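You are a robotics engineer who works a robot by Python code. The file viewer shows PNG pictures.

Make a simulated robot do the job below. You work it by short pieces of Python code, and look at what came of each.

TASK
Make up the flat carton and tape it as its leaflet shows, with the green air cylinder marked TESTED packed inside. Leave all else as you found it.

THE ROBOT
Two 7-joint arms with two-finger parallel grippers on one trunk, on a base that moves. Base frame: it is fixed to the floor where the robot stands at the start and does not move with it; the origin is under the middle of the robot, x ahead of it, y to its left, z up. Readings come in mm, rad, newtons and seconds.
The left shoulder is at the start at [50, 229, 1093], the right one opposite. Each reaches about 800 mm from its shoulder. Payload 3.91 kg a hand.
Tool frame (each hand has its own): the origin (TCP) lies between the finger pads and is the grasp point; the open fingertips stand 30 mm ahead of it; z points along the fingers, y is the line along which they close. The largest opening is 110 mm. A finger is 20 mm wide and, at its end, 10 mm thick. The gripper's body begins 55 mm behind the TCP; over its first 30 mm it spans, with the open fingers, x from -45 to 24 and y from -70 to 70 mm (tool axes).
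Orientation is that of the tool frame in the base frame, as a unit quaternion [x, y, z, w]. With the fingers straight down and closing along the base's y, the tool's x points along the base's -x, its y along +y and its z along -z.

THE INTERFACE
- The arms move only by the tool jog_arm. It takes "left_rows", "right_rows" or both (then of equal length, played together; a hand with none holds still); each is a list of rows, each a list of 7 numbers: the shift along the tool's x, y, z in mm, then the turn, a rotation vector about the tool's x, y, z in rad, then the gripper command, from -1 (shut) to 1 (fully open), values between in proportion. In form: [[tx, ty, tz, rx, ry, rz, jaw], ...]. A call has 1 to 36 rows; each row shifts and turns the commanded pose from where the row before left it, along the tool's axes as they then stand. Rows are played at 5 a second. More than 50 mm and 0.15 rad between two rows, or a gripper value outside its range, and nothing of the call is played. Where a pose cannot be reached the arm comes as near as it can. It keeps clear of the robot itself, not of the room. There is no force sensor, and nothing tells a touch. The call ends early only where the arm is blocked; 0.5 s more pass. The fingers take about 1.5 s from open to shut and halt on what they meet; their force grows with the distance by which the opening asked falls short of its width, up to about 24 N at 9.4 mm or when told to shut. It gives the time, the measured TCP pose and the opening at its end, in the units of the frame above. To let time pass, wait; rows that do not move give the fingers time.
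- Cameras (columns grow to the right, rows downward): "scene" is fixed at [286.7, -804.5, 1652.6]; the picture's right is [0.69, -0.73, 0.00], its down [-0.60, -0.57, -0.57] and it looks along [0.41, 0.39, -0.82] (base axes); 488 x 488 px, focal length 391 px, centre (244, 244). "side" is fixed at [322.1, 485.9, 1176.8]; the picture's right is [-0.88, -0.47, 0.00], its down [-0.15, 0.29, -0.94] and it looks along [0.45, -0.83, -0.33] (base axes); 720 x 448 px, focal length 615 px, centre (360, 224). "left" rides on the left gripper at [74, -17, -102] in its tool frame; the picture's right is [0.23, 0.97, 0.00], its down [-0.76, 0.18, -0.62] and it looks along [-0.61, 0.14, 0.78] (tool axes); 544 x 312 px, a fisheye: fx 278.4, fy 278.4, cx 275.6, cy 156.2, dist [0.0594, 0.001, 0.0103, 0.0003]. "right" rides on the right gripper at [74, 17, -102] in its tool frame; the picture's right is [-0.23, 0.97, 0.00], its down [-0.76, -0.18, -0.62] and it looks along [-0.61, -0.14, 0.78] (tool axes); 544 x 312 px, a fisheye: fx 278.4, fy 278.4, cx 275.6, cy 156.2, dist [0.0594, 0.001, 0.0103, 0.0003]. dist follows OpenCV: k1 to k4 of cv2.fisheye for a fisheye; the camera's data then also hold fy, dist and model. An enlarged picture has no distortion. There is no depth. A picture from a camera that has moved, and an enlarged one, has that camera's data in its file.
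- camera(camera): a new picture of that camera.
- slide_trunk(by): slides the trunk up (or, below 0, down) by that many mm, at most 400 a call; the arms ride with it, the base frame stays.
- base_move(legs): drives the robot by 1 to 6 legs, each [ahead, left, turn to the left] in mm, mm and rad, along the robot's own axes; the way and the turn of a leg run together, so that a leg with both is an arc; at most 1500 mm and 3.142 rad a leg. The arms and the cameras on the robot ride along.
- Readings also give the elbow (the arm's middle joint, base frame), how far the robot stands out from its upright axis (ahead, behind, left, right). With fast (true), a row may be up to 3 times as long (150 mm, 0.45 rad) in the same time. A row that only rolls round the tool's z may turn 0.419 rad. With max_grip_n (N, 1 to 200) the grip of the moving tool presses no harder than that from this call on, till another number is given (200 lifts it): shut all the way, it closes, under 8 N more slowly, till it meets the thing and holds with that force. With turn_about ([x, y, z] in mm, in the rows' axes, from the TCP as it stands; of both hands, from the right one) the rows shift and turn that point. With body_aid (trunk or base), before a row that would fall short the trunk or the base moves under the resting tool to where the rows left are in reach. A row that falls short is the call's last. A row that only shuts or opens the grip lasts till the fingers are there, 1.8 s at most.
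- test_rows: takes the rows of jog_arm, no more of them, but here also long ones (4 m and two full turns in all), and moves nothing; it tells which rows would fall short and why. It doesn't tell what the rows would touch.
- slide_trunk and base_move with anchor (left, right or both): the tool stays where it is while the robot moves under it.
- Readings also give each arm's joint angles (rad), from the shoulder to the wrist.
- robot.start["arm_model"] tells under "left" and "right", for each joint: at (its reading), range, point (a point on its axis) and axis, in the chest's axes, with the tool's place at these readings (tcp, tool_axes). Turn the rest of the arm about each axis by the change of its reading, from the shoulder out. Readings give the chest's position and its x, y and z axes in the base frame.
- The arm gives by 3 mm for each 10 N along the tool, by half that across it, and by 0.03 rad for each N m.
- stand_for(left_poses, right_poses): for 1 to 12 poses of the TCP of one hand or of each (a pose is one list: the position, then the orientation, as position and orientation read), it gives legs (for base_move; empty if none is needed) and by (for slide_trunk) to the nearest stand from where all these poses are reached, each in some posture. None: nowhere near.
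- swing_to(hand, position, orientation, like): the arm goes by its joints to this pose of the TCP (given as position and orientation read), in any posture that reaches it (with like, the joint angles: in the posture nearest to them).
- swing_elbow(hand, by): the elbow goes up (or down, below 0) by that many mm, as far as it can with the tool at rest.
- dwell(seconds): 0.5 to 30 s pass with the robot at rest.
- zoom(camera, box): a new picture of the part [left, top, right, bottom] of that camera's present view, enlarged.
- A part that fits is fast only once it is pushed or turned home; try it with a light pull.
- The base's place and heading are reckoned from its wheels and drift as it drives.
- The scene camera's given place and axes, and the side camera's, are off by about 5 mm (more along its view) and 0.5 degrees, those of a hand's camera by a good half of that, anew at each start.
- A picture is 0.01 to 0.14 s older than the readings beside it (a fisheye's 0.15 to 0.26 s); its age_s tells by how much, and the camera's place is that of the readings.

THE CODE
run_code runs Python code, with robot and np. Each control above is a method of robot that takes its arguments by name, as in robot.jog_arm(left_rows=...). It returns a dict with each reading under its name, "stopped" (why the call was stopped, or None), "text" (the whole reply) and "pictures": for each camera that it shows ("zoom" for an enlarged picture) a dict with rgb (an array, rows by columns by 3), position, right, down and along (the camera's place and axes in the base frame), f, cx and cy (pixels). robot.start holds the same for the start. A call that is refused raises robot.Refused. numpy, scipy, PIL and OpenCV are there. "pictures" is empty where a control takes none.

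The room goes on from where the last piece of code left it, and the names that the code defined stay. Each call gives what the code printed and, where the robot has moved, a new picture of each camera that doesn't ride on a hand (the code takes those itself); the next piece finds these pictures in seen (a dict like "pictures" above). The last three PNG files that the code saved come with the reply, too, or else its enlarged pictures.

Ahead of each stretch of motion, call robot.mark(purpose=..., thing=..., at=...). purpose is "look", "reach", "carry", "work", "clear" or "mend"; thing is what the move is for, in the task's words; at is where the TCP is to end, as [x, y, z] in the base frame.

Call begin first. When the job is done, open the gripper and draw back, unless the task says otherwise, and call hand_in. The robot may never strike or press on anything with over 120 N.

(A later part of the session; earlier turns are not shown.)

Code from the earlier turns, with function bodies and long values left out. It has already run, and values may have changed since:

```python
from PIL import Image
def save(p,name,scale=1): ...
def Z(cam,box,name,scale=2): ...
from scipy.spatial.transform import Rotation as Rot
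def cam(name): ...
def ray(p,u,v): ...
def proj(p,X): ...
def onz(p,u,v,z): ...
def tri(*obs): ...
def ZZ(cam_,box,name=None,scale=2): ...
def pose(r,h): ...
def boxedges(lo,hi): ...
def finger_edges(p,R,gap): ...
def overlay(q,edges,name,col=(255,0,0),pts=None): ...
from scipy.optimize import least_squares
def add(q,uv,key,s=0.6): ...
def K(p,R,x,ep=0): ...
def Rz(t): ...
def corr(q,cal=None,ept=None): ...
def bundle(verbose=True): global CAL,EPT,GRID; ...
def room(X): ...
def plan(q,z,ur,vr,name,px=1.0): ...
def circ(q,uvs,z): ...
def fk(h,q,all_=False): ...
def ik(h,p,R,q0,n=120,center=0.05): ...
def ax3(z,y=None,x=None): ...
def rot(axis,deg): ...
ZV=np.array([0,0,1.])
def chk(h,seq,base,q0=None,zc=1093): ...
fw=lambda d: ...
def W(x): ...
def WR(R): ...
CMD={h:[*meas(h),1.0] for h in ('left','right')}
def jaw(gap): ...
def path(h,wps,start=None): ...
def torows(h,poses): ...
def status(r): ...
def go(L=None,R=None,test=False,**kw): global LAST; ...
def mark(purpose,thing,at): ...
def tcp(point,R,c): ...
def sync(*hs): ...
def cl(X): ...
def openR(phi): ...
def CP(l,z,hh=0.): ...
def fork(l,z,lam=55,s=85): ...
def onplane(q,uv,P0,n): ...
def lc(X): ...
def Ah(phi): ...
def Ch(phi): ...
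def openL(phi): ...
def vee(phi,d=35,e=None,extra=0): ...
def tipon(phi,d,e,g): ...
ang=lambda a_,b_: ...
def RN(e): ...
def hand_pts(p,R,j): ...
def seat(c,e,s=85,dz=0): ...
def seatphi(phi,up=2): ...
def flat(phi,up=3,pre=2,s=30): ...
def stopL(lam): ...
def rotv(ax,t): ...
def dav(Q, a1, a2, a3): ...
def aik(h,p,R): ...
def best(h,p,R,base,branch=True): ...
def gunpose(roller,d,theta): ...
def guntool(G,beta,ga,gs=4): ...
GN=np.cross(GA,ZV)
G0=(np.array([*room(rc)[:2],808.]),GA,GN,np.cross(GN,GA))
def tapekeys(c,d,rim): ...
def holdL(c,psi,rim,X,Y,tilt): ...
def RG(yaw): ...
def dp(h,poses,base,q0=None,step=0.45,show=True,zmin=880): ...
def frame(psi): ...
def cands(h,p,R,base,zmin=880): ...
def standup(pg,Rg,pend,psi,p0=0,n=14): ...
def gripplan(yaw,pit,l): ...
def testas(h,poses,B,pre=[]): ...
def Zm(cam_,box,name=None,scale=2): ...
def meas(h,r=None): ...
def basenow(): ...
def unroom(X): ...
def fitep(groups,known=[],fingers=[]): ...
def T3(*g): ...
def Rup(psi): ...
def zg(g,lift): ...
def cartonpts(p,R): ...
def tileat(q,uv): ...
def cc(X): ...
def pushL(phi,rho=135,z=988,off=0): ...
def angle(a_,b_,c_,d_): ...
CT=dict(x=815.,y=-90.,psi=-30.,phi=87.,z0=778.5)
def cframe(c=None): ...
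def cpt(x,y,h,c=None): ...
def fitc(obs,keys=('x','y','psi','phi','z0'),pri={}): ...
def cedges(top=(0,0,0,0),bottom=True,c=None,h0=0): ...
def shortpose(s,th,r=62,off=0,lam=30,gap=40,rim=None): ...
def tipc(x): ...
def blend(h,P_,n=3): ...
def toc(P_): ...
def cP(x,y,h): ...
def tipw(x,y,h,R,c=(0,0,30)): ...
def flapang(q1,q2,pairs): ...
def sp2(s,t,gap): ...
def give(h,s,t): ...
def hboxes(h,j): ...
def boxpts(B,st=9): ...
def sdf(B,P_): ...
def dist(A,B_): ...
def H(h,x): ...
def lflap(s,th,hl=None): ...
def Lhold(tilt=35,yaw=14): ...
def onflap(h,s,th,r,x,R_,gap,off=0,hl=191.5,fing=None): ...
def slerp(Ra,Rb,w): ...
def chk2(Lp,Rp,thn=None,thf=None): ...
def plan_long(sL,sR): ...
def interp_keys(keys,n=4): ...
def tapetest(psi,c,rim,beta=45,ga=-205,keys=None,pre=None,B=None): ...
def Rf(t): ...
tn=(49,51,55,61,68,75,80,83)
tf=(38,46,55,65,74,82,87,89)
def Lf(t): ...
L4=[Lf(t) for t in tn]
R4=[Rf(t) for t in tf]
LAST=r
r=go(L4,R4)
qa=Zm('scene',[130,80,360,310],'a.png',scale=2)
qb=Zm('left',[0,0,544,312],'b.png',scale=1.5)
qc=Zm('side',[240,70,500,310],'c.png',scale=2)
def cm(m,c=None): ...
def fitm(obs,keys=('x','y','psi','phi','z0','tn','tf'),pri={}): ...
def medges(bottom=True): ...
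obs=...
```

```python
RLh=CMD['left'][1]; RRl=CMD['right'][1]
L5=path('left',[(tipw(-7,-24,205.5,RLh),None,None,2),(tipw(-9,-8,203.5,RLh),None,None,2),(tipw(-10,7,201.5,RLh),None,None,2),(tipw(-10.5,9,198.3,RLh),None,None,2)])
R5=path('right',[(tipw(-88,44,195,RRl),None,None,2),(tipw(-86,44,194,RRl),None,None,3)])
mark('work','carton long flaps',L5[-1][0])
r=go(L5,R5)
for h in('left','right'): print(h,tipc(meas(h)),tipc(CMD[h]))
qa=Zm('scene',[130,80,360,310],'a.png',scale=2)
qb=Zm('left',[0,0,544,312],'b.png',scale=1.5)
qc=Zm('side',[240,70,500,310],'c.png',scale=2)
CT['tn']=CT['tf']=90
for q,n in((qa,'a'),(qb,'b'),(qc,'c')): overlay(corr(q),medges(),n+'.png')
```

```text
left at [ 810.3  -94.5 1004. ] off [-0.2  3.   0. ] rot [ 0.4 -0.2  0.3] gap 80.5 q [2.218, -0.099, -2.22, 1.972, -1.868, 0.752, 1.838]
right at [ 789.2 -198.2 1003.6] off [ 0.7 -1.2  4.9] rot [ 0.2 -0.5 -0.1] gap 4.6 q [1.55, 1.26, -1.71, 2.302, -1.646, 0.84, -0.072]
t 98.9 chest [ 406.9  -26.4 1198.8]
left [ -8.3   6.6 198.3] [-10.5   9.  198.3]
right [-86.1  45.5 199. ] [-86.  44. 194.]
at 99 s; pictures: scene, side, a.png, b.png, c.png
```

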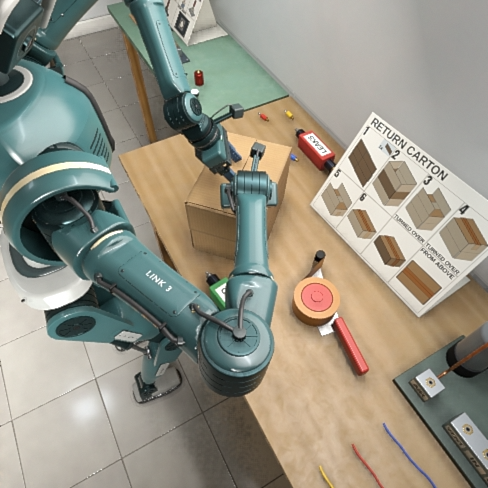

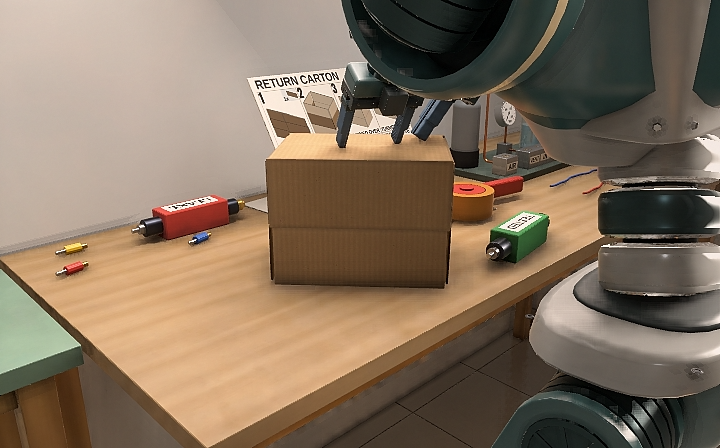

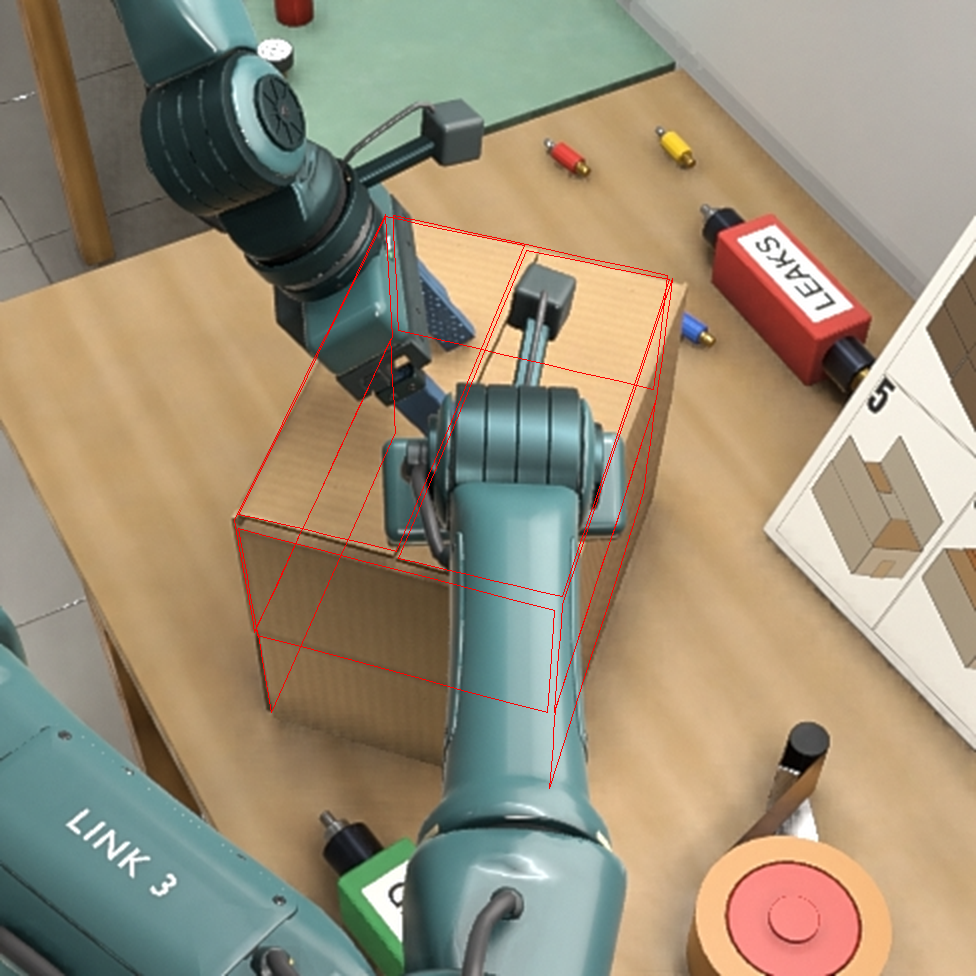

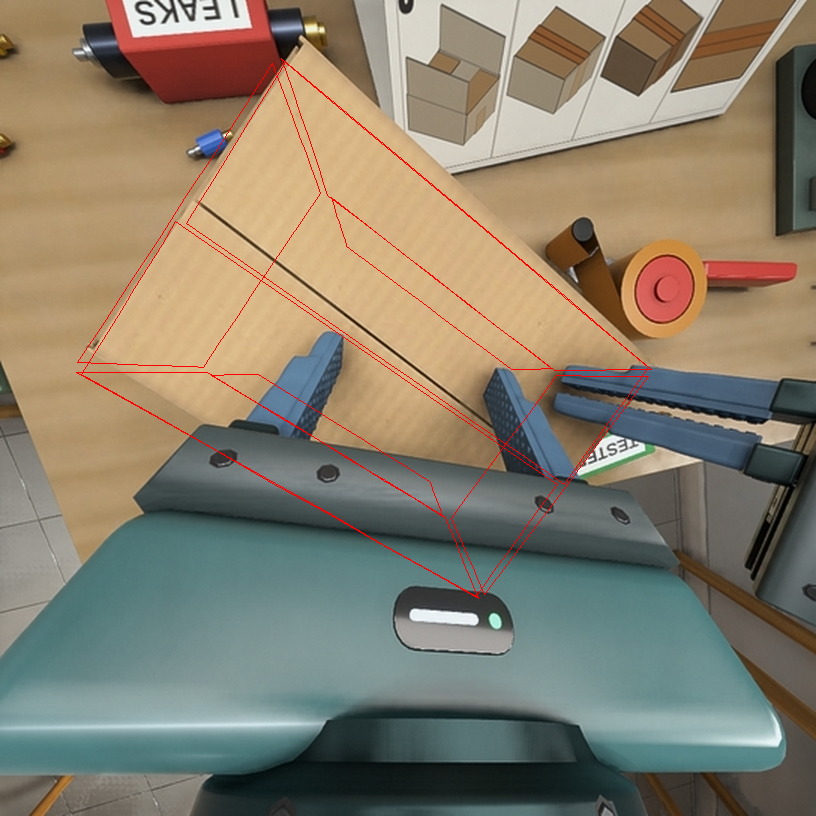

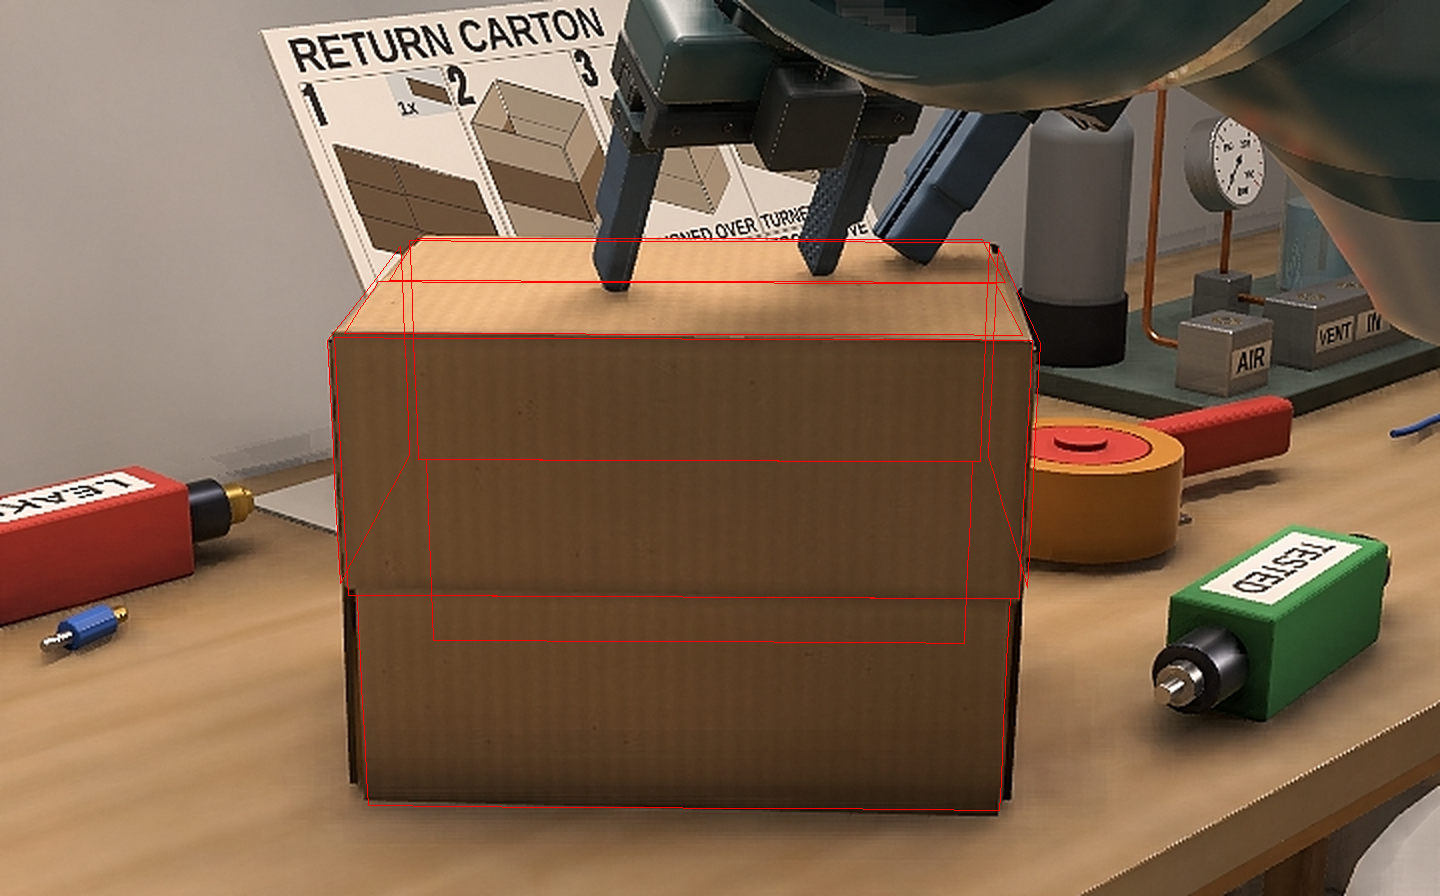

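```python
qd=Zm('right',[0,0,544,312],'d.png',scale=1.5)
qe=Zm('left',[130,0,330,200],'e.png',scale=1.5)
obs=[(qb,(197,201),('f',126,89.5)),(qb,(195,204),('n',126,89.5)),(qb,(304,42),('f',126,0)),(qb,(97,350),('n',126,0)),
(qc,(333,335),(129.5,-92,191.5)),(qc,(1034,342),(-129.5,-92,191.5)),(qc,(346,589),(129.5,-92,89.5)),(qc,(1020,600),(-129.5,-92,89.5)),
(qc,(421,236),('f',126,0)),(qc,(990,243),('f',-126,0)),
(qa,(537,259),('n',126,89.5)),(qa,(683,286),('f',126,0)),(qa,(237,513),('n',-126,0)),(qa,(395,556),('n',-126,89.5))]
fitm(obs,pri={'tn':(90,2),'tf':(90,2)})
def corners(h,x=None):
    p,R_=x or meas(h); g=LAST[h+' opening'] if (h+' opening') in LAST else (CMD[h][2]+1)*55
    return np.array([toc(p+R_@np.array([-10,s*(g/2+5),30])) for s in(1,-1)])
print(corners('left'))
overlay(corr(qd),medges(),'d.png'); overlay(corr(qe),medges(),'e.png')
print([k for k in LAST])
```

```text
{'x': 830.2, 'y': -93.9, 'psi': -48.2, 'phi': 90.9, 'z0': 779.2, 'tn': 89.7, 'tf': 91.0, 'hr': 191.5} res [ 0.2 -0.4  1.4  1.6 -0.6  2.  -1.8  2.3  1.8 -1.  -1.9  0.4  1.9 -0.9 -1.6  0.8  1.3 -0.5 -2.3 -0.5  3.3 -3.3  3.6  0.3  1.   0.1 -0.8  0.2 -0.1
  0.5]
[[-52.2  13.5 193.7]
 [ 28.5 -26.3 194.4]]
['stopped', 'text', 'clock', 'left_position', 'left_orientation', 'left_finger_gap', 'left_joint angles', 'left_elbow', 'right_position', 'right_orientation', 'right_finger_gap', 'right_joint angles', 'right_elbow', "left joints allow a turn about the tool's z of", "right joints allow a turn about the tool's z of", 'trunk travel left (down, up)', 'robot x, y, heading', 'stands out', 'chest position', 'chest axes', 'pictures']
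at 99 s; pictures: d.png, e.png
```

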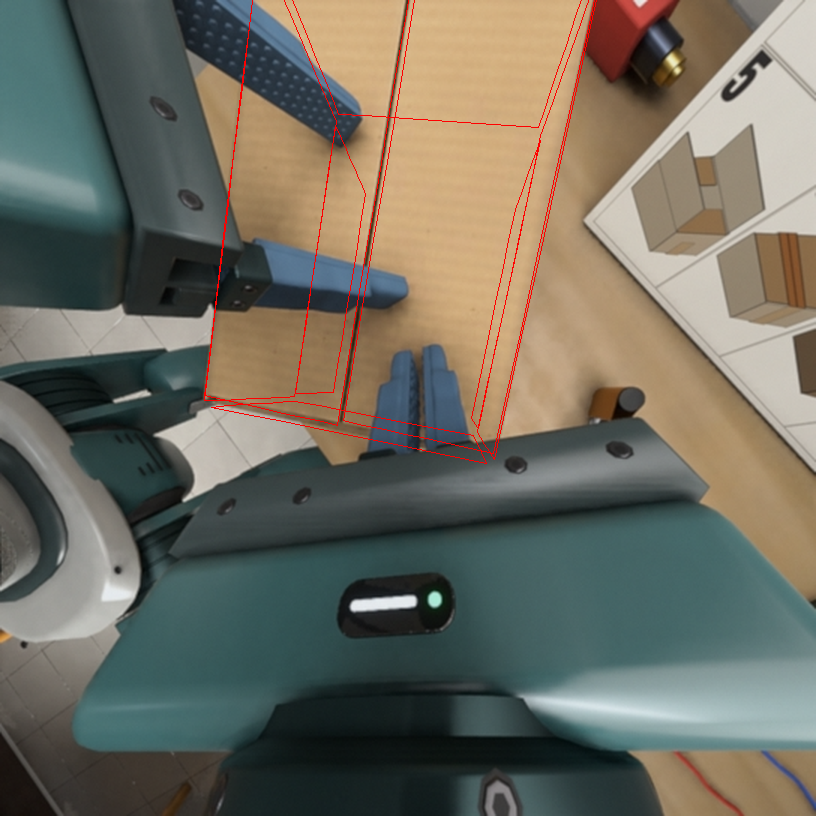

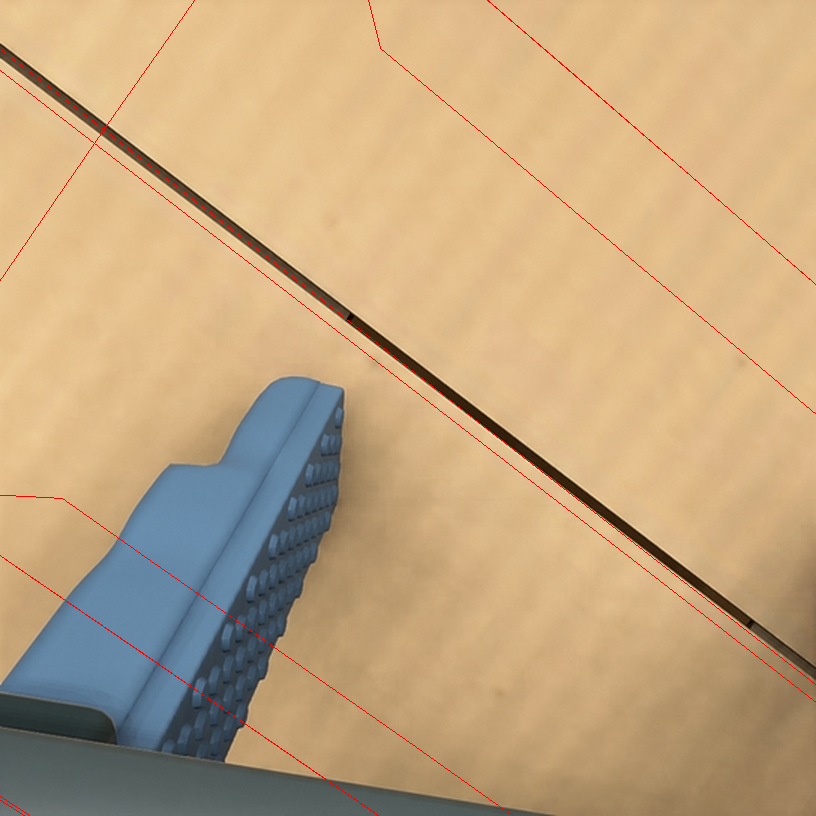

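```python
def gunboxes():
    # gun coords (a,n,s)
    return np.array([((-12,12),(-12,12),(-26,26)),((-158,-50),(-98,-22),(-26,26)),((-142,-66),(-114,-6),(-26,26)),((-295,-167),(-47,-27),(-18,18)),((-180,0),(-60,0),(-29,-26)),((-16,-10),(-27,-14),(-26,26))],float)
def GB(G): return (G[0],np.stack([G[1],G[2],G[3]],1),gunboxes())
def gedges(G):
    c,a_,n_,s_=G; E=[]
    def circ_(ca,cn,r_,s0,k=20):
        t=np.linspace(0,2*np.pi,k+1); P_=[c+(ca+r_*np.cos(x))*a_+(cn+r_*np.sin(x))*n_+s0*s_ for x in t]
        for i in range(k): E.append((unroom(P_[i]),unroom(P_[i+1])))
    for s0 in(-26,26): circ_(0,0,12,s0,12)
    for s0 in(-24,24): circ_(-104,-60,54,s0)
    for s0 in(-18,18):
        P_=[c+x*a_+y*n_+s0*s_ for x,y in((-167,-27),(-295,-27),(-295,-47),(-167,-47))]
        for i in range(4): E.append((unroom(P_[i]),unroom(P_[(i+1)%4])))
    E.append((unroom(c-12*a_-26.5*n_-26*s_),unroom(c-12*a_-26.5*n_+26*s_)))
    return E
g1=Zm('scene',[270,235,400,385],'a.png',scale=2); overlay(corr(g1),gedges(G0),'a.png')
g2=Zm('left',[355,0,544,125],'b.png',scale=1.5); overlay(corr(g2),gedges(G0),'b.png')
g3=Zm('left',[365,15,425,75],'c.png',scale=1.5)
RIMZ=973.
def tapetest2(keys,beta=45,ga=-205):
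    O,Xh,Yh=cframe(); K_=[guntool(G,beta,ga,9) for G in keys]; pg,Rg=guntool(G0,beta,ga,9)
    P_=[(CMD['right'][0]+[0,-60,60],CMD['right'][1],0),(pg-80*Rg[:,2]+[0,0,40],Rg,0),(pg,Rg,0),(pg+[0,0,150],Rg,0)]+[(p,R_,0) for p,R_ in K_]
    print(robot.test_rows(right_rows=torows('right',P_))['text'])
def gk(x,z,t,y=0):
    O,Xh,Yh=cframe(); return gunpose(O+x*Xh+y*Yh+(RIMZ+z)*ZV,-Xh,t)
keys=[gk(-20,-20,45,150),gk(160,-30,70,110),gk(170,-52,80),gk(146,-52,80),gk(140,12,76),gk(20,12,68),gk(-135,12,35),gk(-146,-52,35),gk(-150,-52,65)]
tapetest2(keys)
```

```text
every row is in reach
at 99 s; pictures: scene, side, a.png, b.png, c.png
```

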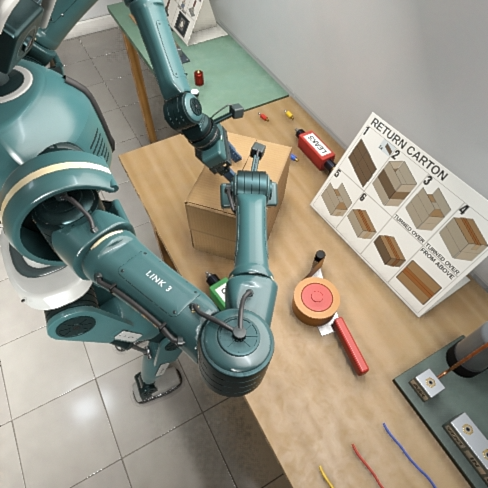

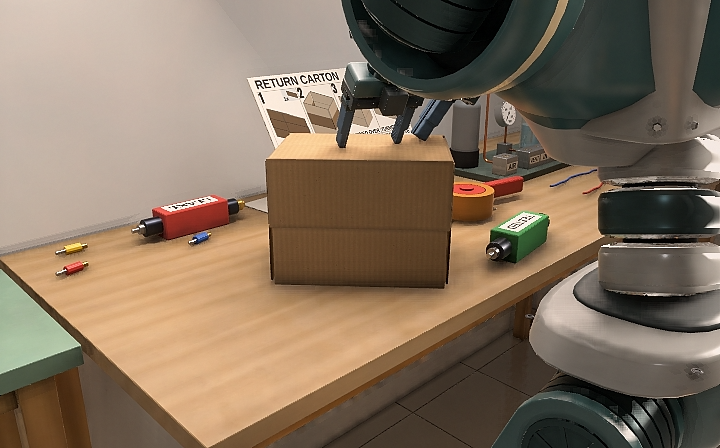

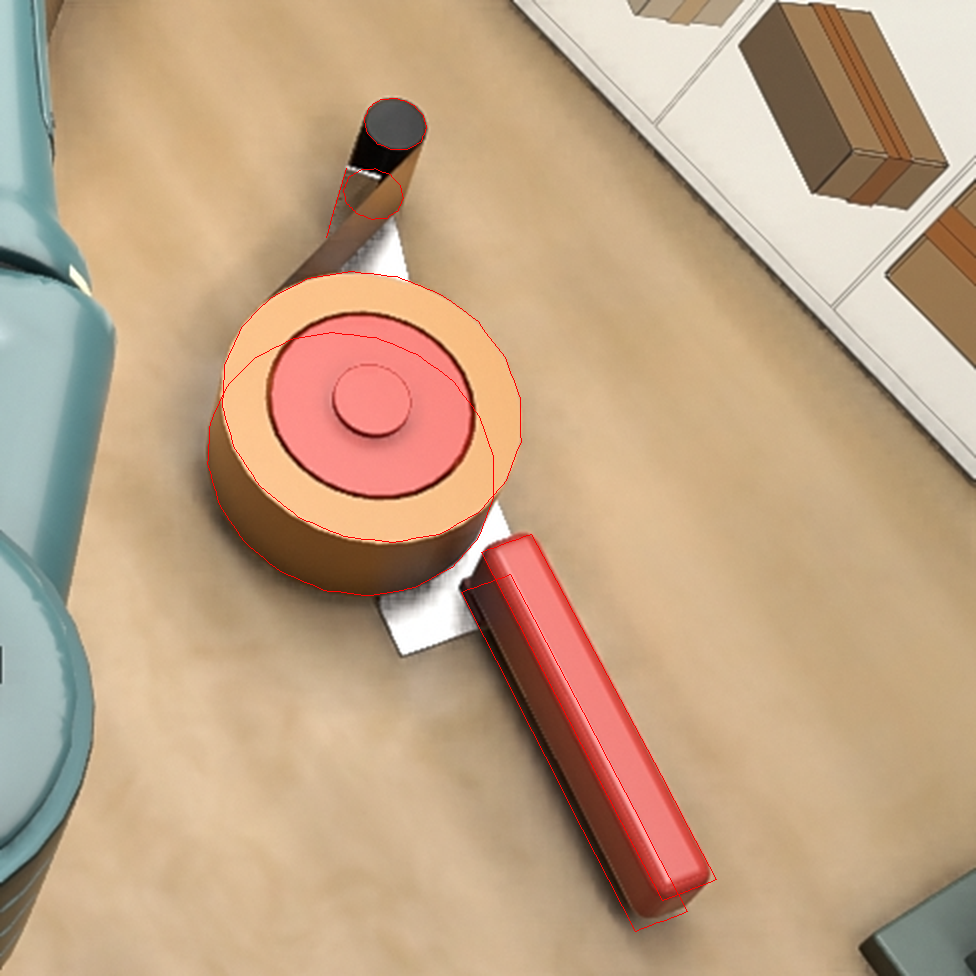

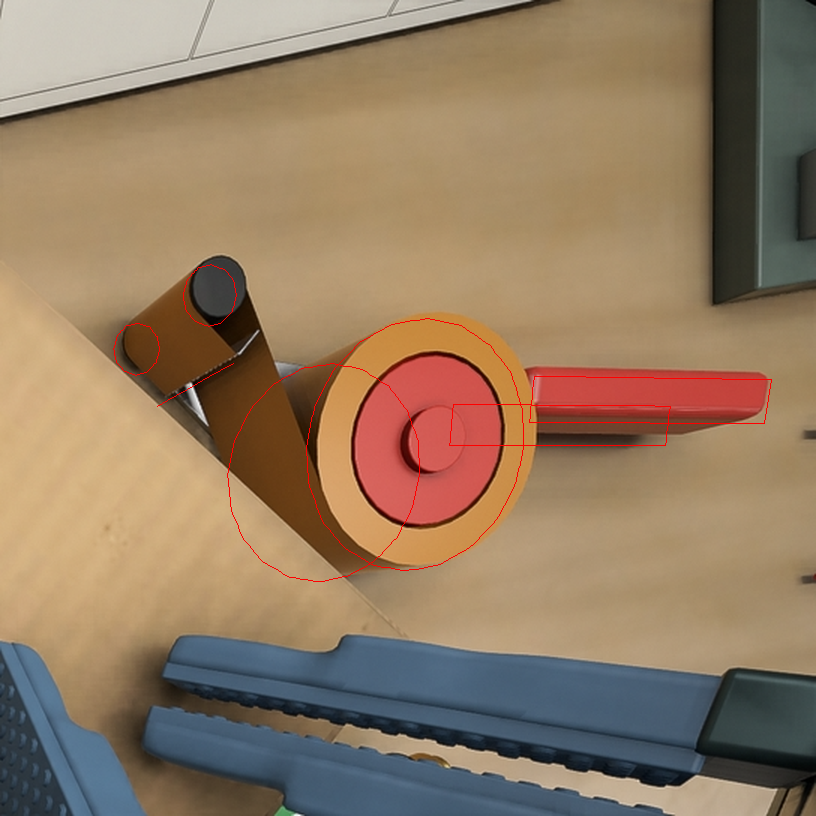

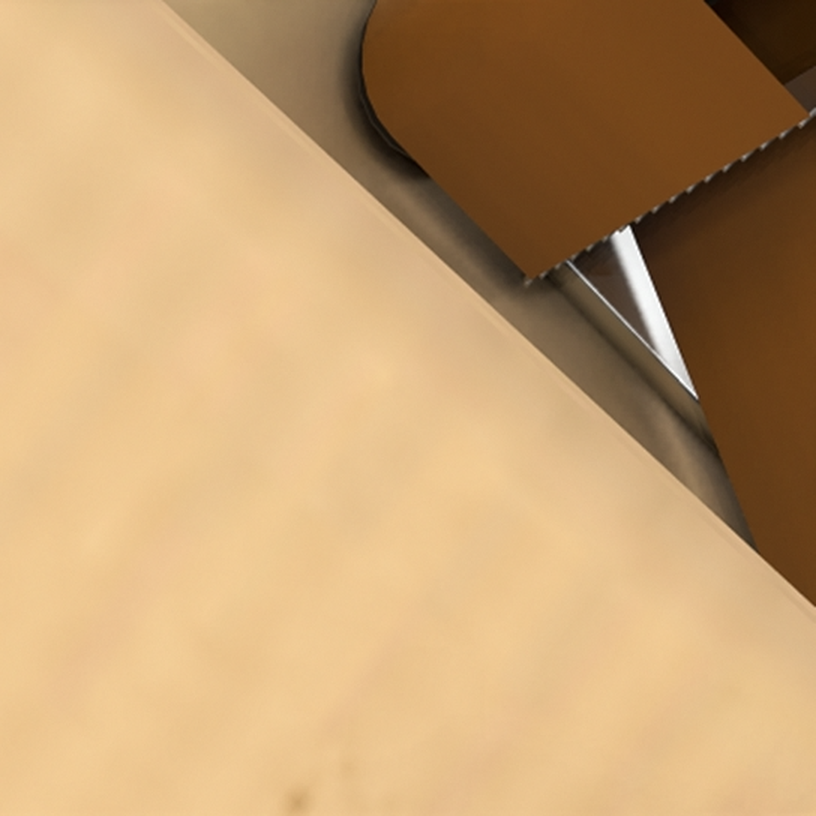

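```python
GAA=-198.
pg,Rg=guntool(G0,45,GAA,9); R0=CMD['right'][1]
print('turn',np.degrees(Rot.from_matrix(R0.T@Rg).magnitude()), pg)
pre=pg-45*Rg[:,2]+[0,0,35]
R6=path('right',[(tipw(-98,48,222,R0),R0,jaw(10),2),(np.array([800,-300,1035.]),slerp(R0,Rg,.25),jaw(30),3),(np.array([838,-460,975.]),slerp(R0,Rg,.75),jaw(55),4),(pre,Rg,jaw(60),4)])
L6=path('left',[(CMD['left'][0]-[0,0,2.],None,None,2)])
for x in R6: print(np.round(x[0]),round(dist(H('left',CMD['left']),H('right',x))[0]),round(dist(GB(G0),H('right',x))[0]))
print(dist(GB(G0),H('right',(pg,Rg,jaw(60)))))
r=go(L6,R6,test=True)
```

```text
turn 20.011019538655898 [ 866.8 -505.6  817. ]
[ 783. -201. 1015.] 25 216
[ 781. -210. 1026.] 33 216
[ 785. -231. 1030.] 51 206
[ 792. -264. 1034.] 80 191
[ 800. -300. 1035.] 113 178
[ 809. -339. 1029.] 151 166
[ 819. -384. 1014.] 195 150
[ 829. -427.  995.] 238 131
[ 838. -460.  975.] 273 112
[ 845. -485.  956.] 300 93
[ 851. -507.  934.] 326 77
[ 857. -525.  910.] 349 57
[ 862. -537.  884.] 368 36
(np.float64(1.1486147926015207), 6)
left_rows 13 max step 1.0 0.0
right_rows 13 max step 48.3 0.044
every row is in reach
at 99 s; pictures: scene, side
```

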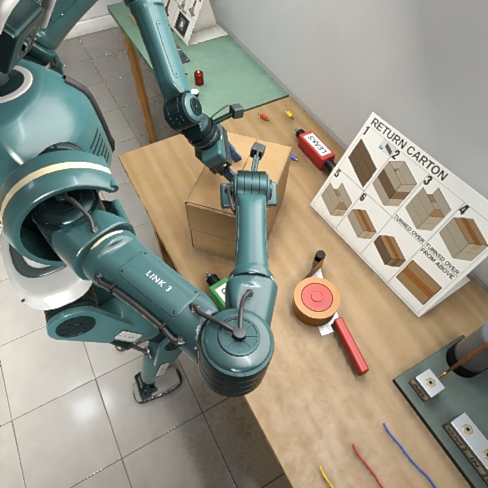

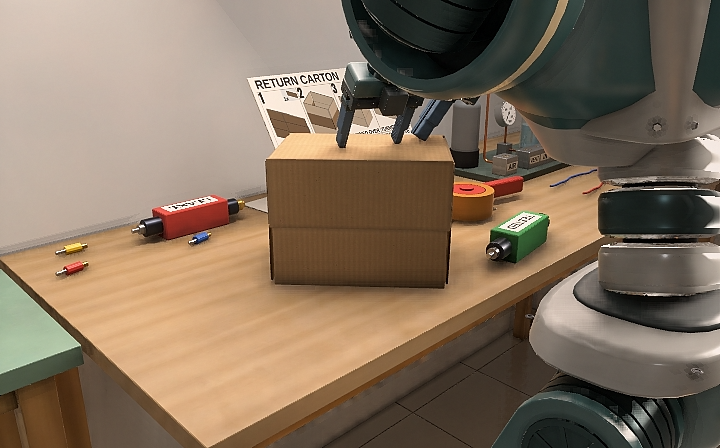

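```python
mark('reach','tape gun',pg)
r=go(L6,R6)
print(corners('left'))
g1=Zm('right',[0,0,544,312],'a.png',scale=1.5); overlay(corr(g1),gedges(G0),'a.png')
g2=Zm('left',[0,0,544,312],'b.png',scale=1.5); overlay(corr(g2),medges(False),'b.png')
g3=Zm('side',[240,70,560,310],'c.png',scale=2); overlay(corr(g3),medges()+gedges(G0),'c.png')
```

```text
left at [ 812.1  -97.3 1004. ] off [1.6 0.2 2. ] rot [ 0.1 -0.4  0.2] gap 80.5 q [2.211, -0.098, -2.222, 1.97, -1.883, 0.75, 1.848]
right at [ 859.3 -538.2  885.4] off [-2.5 -1.2  1.6] rot [ 0.   0.3 -0.2] gap 60.4 q [1.185, 1.108, -1.707, 0.665, -0.55, 1.489, -2.094]
t 102.5 chest [ 407.1  -26.2 1200.8]
[[-52.8  16.9 193.9]
 [ 28.  -22.7 194.2]]
at 102 s; pictures: scene, side, a.png, b.png, c.png
```

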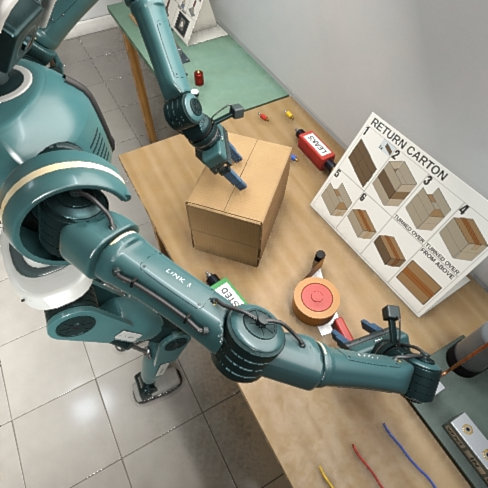

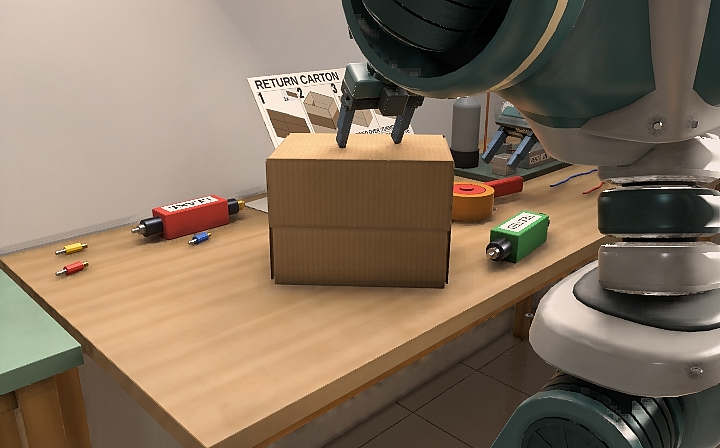

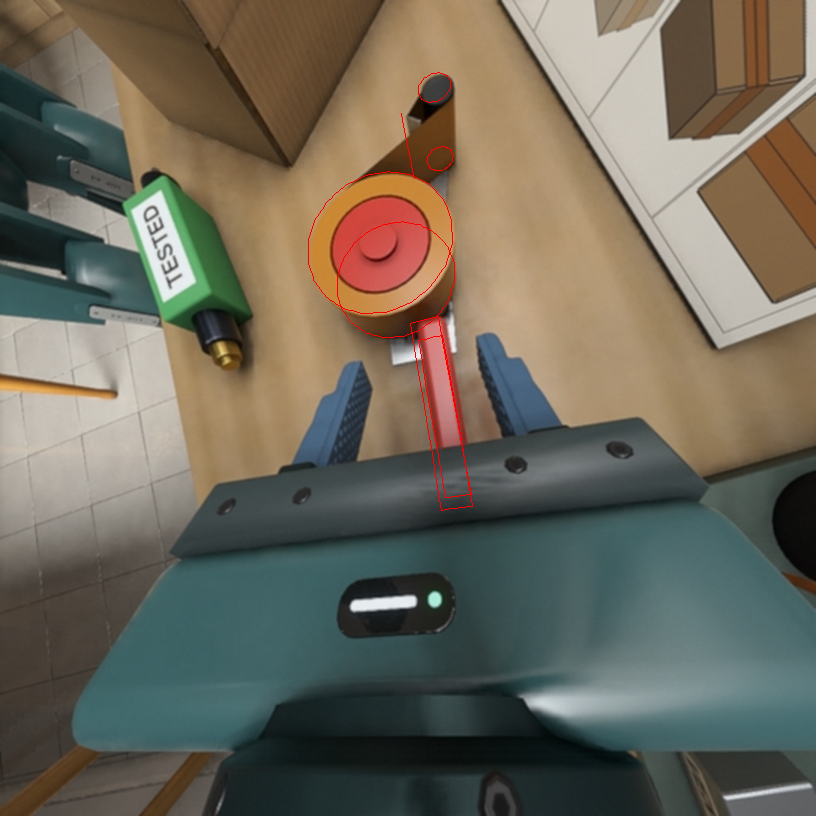

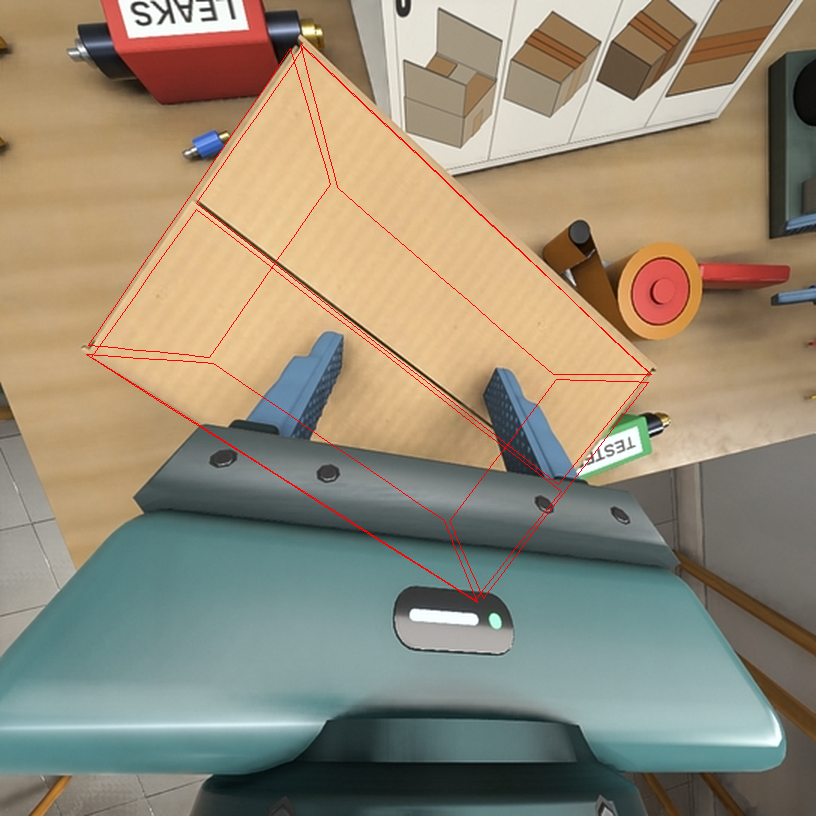

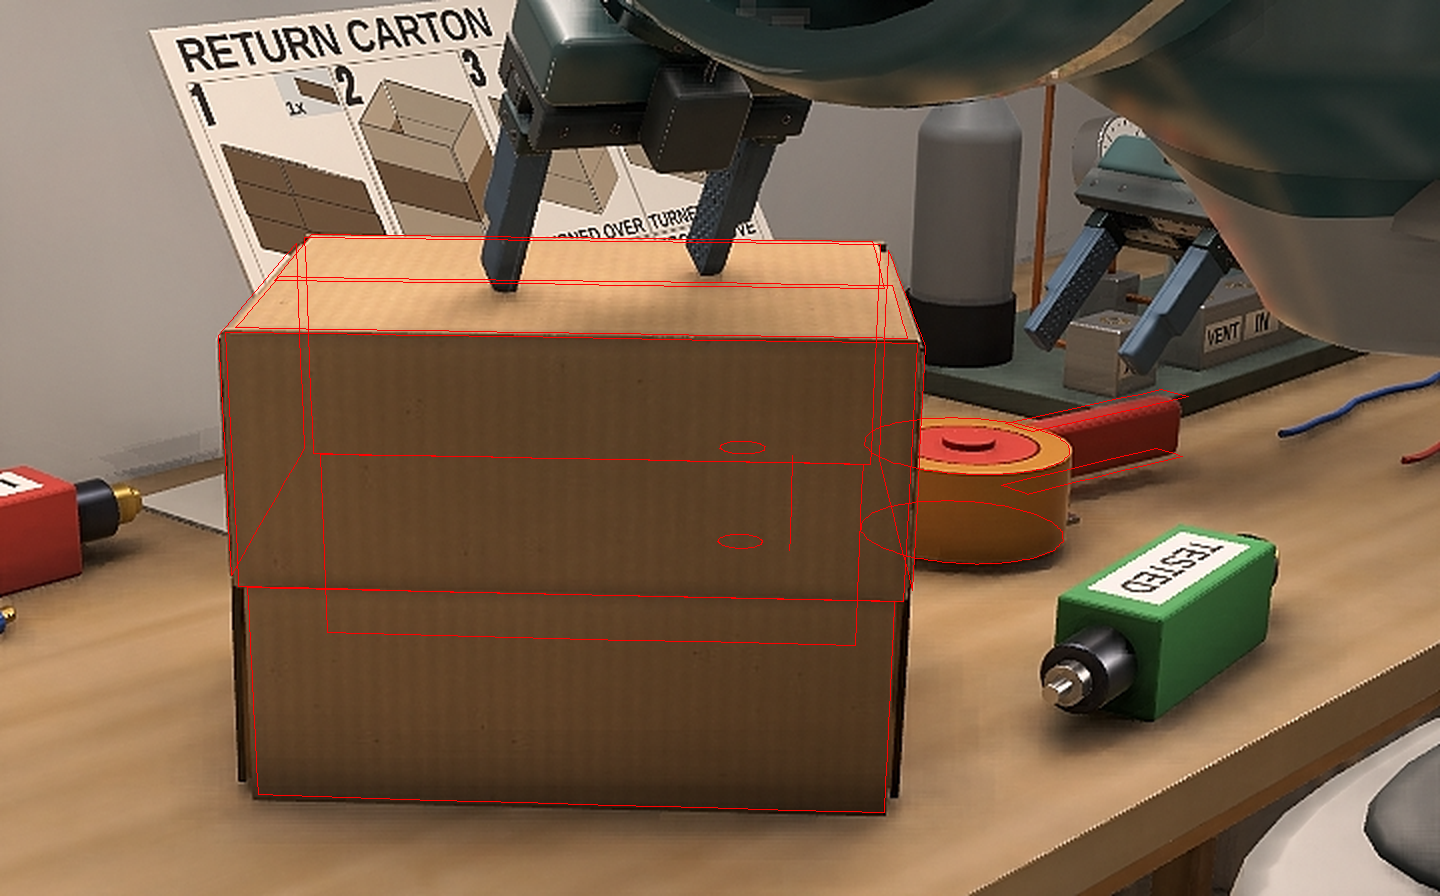

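```python
sync('right')
pg,Rg=guntool(G0,45,GAA,8.5); pg=pg+1.0*GN
R7=path('right',[(pg-18*Rg[:,2]+[0,0,10],Rg,jaw(52),2),(pg,Rg,jaw(44),3)])
mark('reach','tape gun',pg)
r=go(None,R7)
print('before closing',meas('right')[0]-pg)
r=go(None,[(pg,Rg,-1.)])
print(meas('right')[0]-pg)
g1=Zm('right',[0,0,544,312],'a.png',scale=1.5); overlay(corr(g1),gedges(G0),'a.png')
g2=Zm('scene',[270,235,440,405],'b.png',scale=2); overlay(corr(g2),gedges(G0),'b.png')
g3=Zm('side',[440,130,560,230],'c.png',scale=2); overlay(corr(g3),gedges(G0),'c.png')
```

```text
left at [ 812.1  -97.3 1004. ] off [1.6 0.2 2. ] rot [ 0.1 -0.4  0.2] gap 80.5 q [2.211, -0.098, -2.222, 1.97, -1.883, 0.75, 1.848]
right at [ 868.8 -505.6  817.6] off [1.  0.2 1.1] rot [-0.  -0.1 -0. ] gap 43.7 q [1.03, 0.956, -1.667, 0.534, -0.496, 1.408, -2.178]
t 104.9 chest [ 407.1  -26.2 1200.8]
before closing [1.  0.2 1.1]
left at [ 812.1  -97.3 1004. ] off [1.6 0.2 2. ] rot [ 0.1 -0.4  0.2] gap 80.5 q [2.211, -0.099, -2.222, 1.97, -1.883, 0.75, 1.848]
right at [ 869.1 -505.6  817.8] off [1.3 0.1 1.3] rot [-0.  -0.1 -0. ] gap 21.7 q [1.03, 0.96, -1.667, 0.543, -0.496, 1.405, -2.175]
t 105.6 chest [ 407.1  -26.1 1200.8]
[1.3 0.1 1.3]
at 106 s; pictures: scene, side, a.png, b.png, c.png
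```

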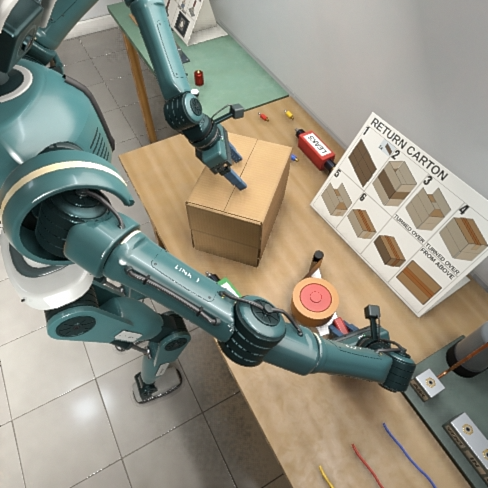

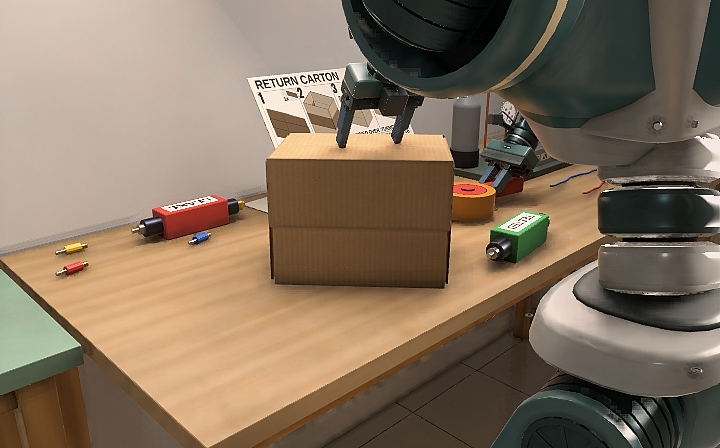

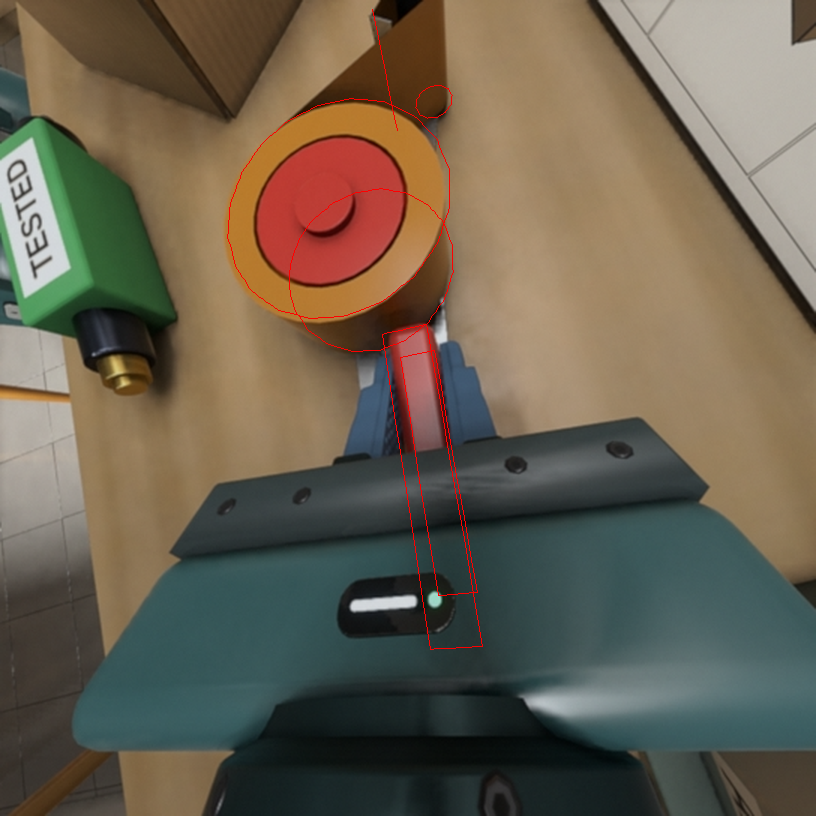

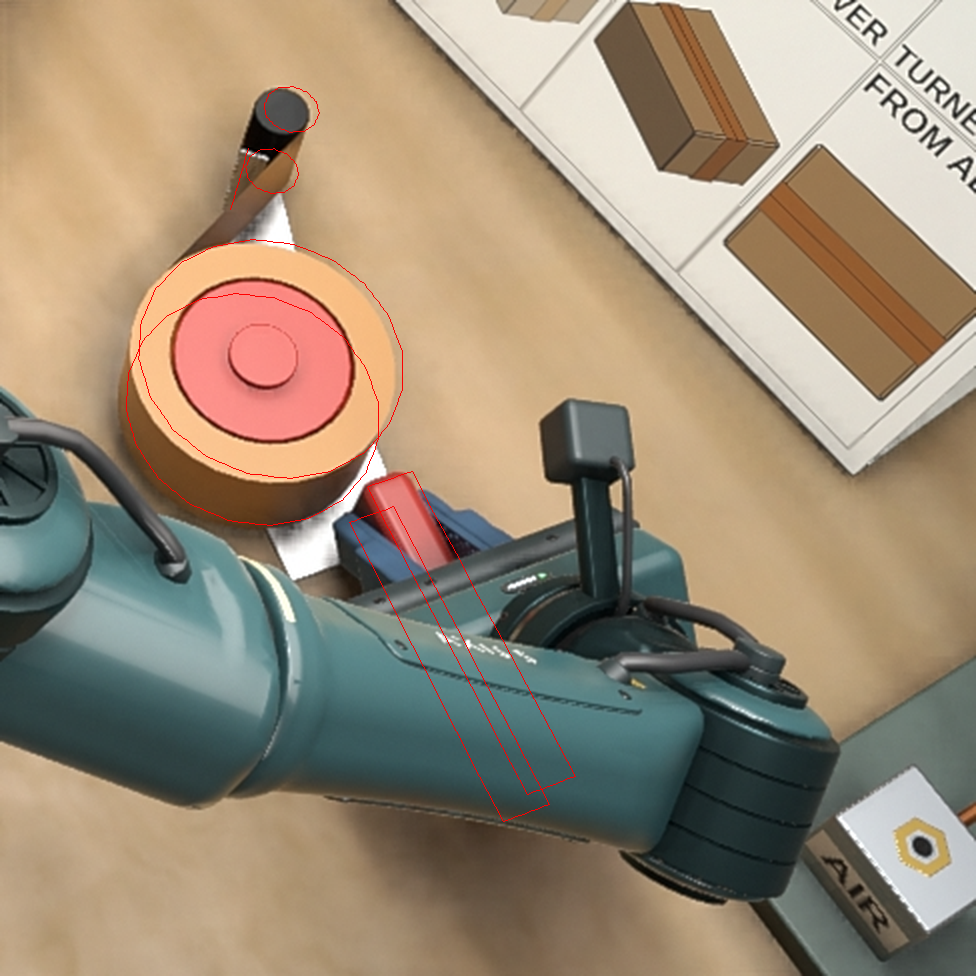

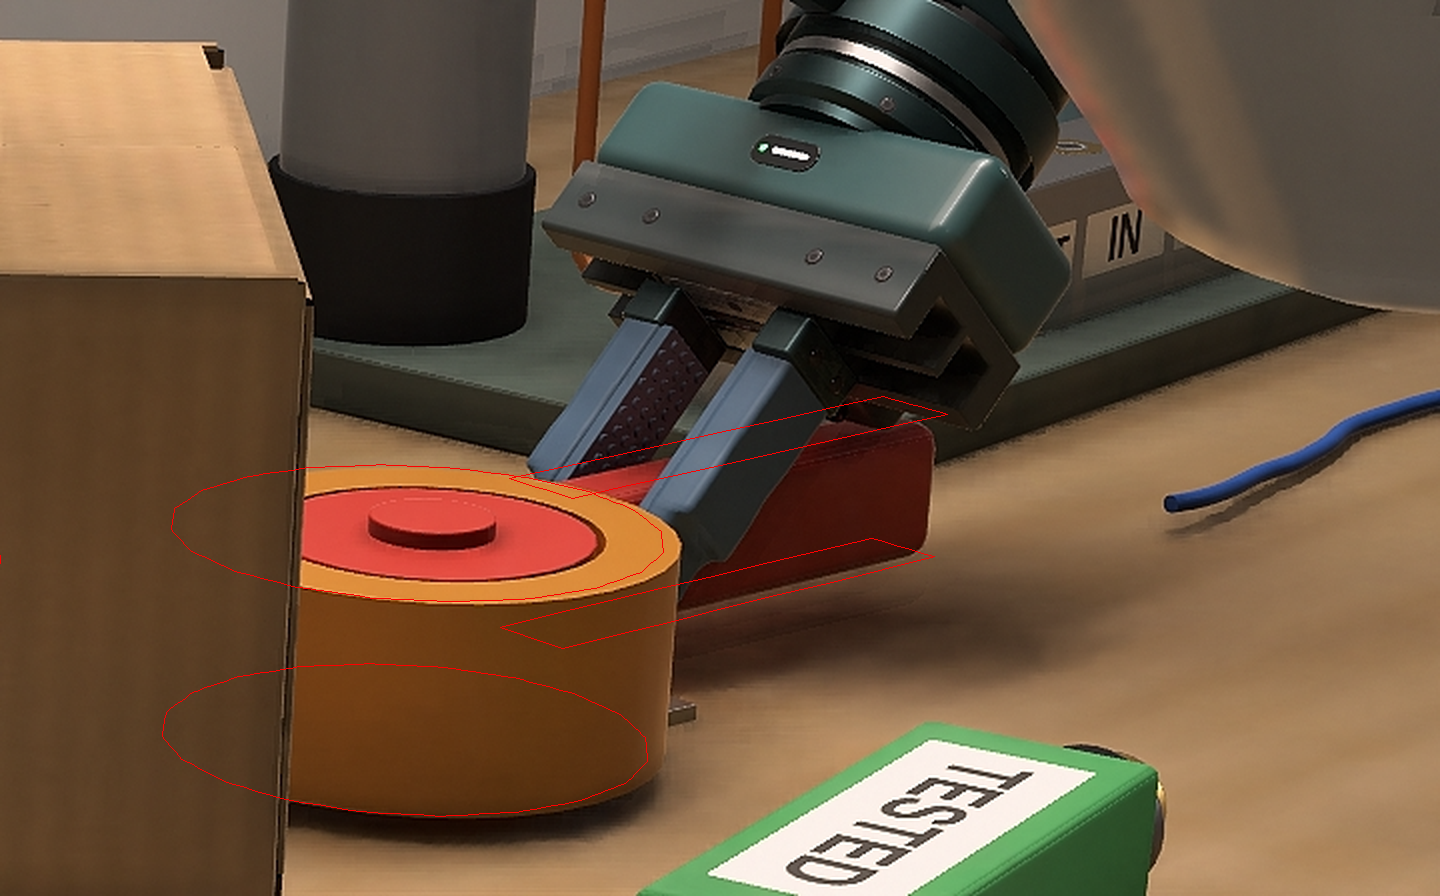

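```python
def togun(P_,G=G0): d=np.array(P_)-G[0]; return np.array([d@G[1],d@G[2],d@G[3]])
rc=togun(onplane(g2,(282,111),np.array([0,0,834.]),ZV)); print('roller top',rc,'roll',togun(onplane(g2,(263,351),np.array([0,0,836.]),ZV)))
for uv in((283,195),(296,250),(377,447),(387,470),(293,579),(268,530)): print(togun(onplane(g2,uv,np.array([0,0,782.]),ZV))-[rc[0],rc[1],0])
gref=Zm('right',[200,0,360,130],'a.png',scale=1.5); overlay(corr(gref),gedges(G0),'a.png')
gref_raw=robot.camera(camera='right')['pictures']['right']; Image.fromarray(gref_raw['rgb']).save('b.png')
PG,RG_=meas('right')
GT=(RG_.T@(G0[0]-PG),RG_.T@G0[1],RG_.T@G0[2],RG_.T@G0[3]); print(GT)
HOME_TOOL=(PG.copy(),RG_.copy())
```

```text
roller top [ 0.5 -4.4 26. ] roll [-102.9  -63.6   28. ]
[-13.8   3.4 -26. ]
[-41.5  -3.7 -26. ]
[-138.8  -13.5  -26. ]
[-149.5  -14.3  -26. ]
[-179.4  -72.7  -26. ]
[-156.8  -73.1  -26. ]
(array([132.7,  34.7, 146.8]), array([ 0.7, -0. ,  0.7]), array([-0.,  1.,  0.]), array([ 0.7,  0. , -0.7]))
at 106 s; pictures: a.png, b.png
```

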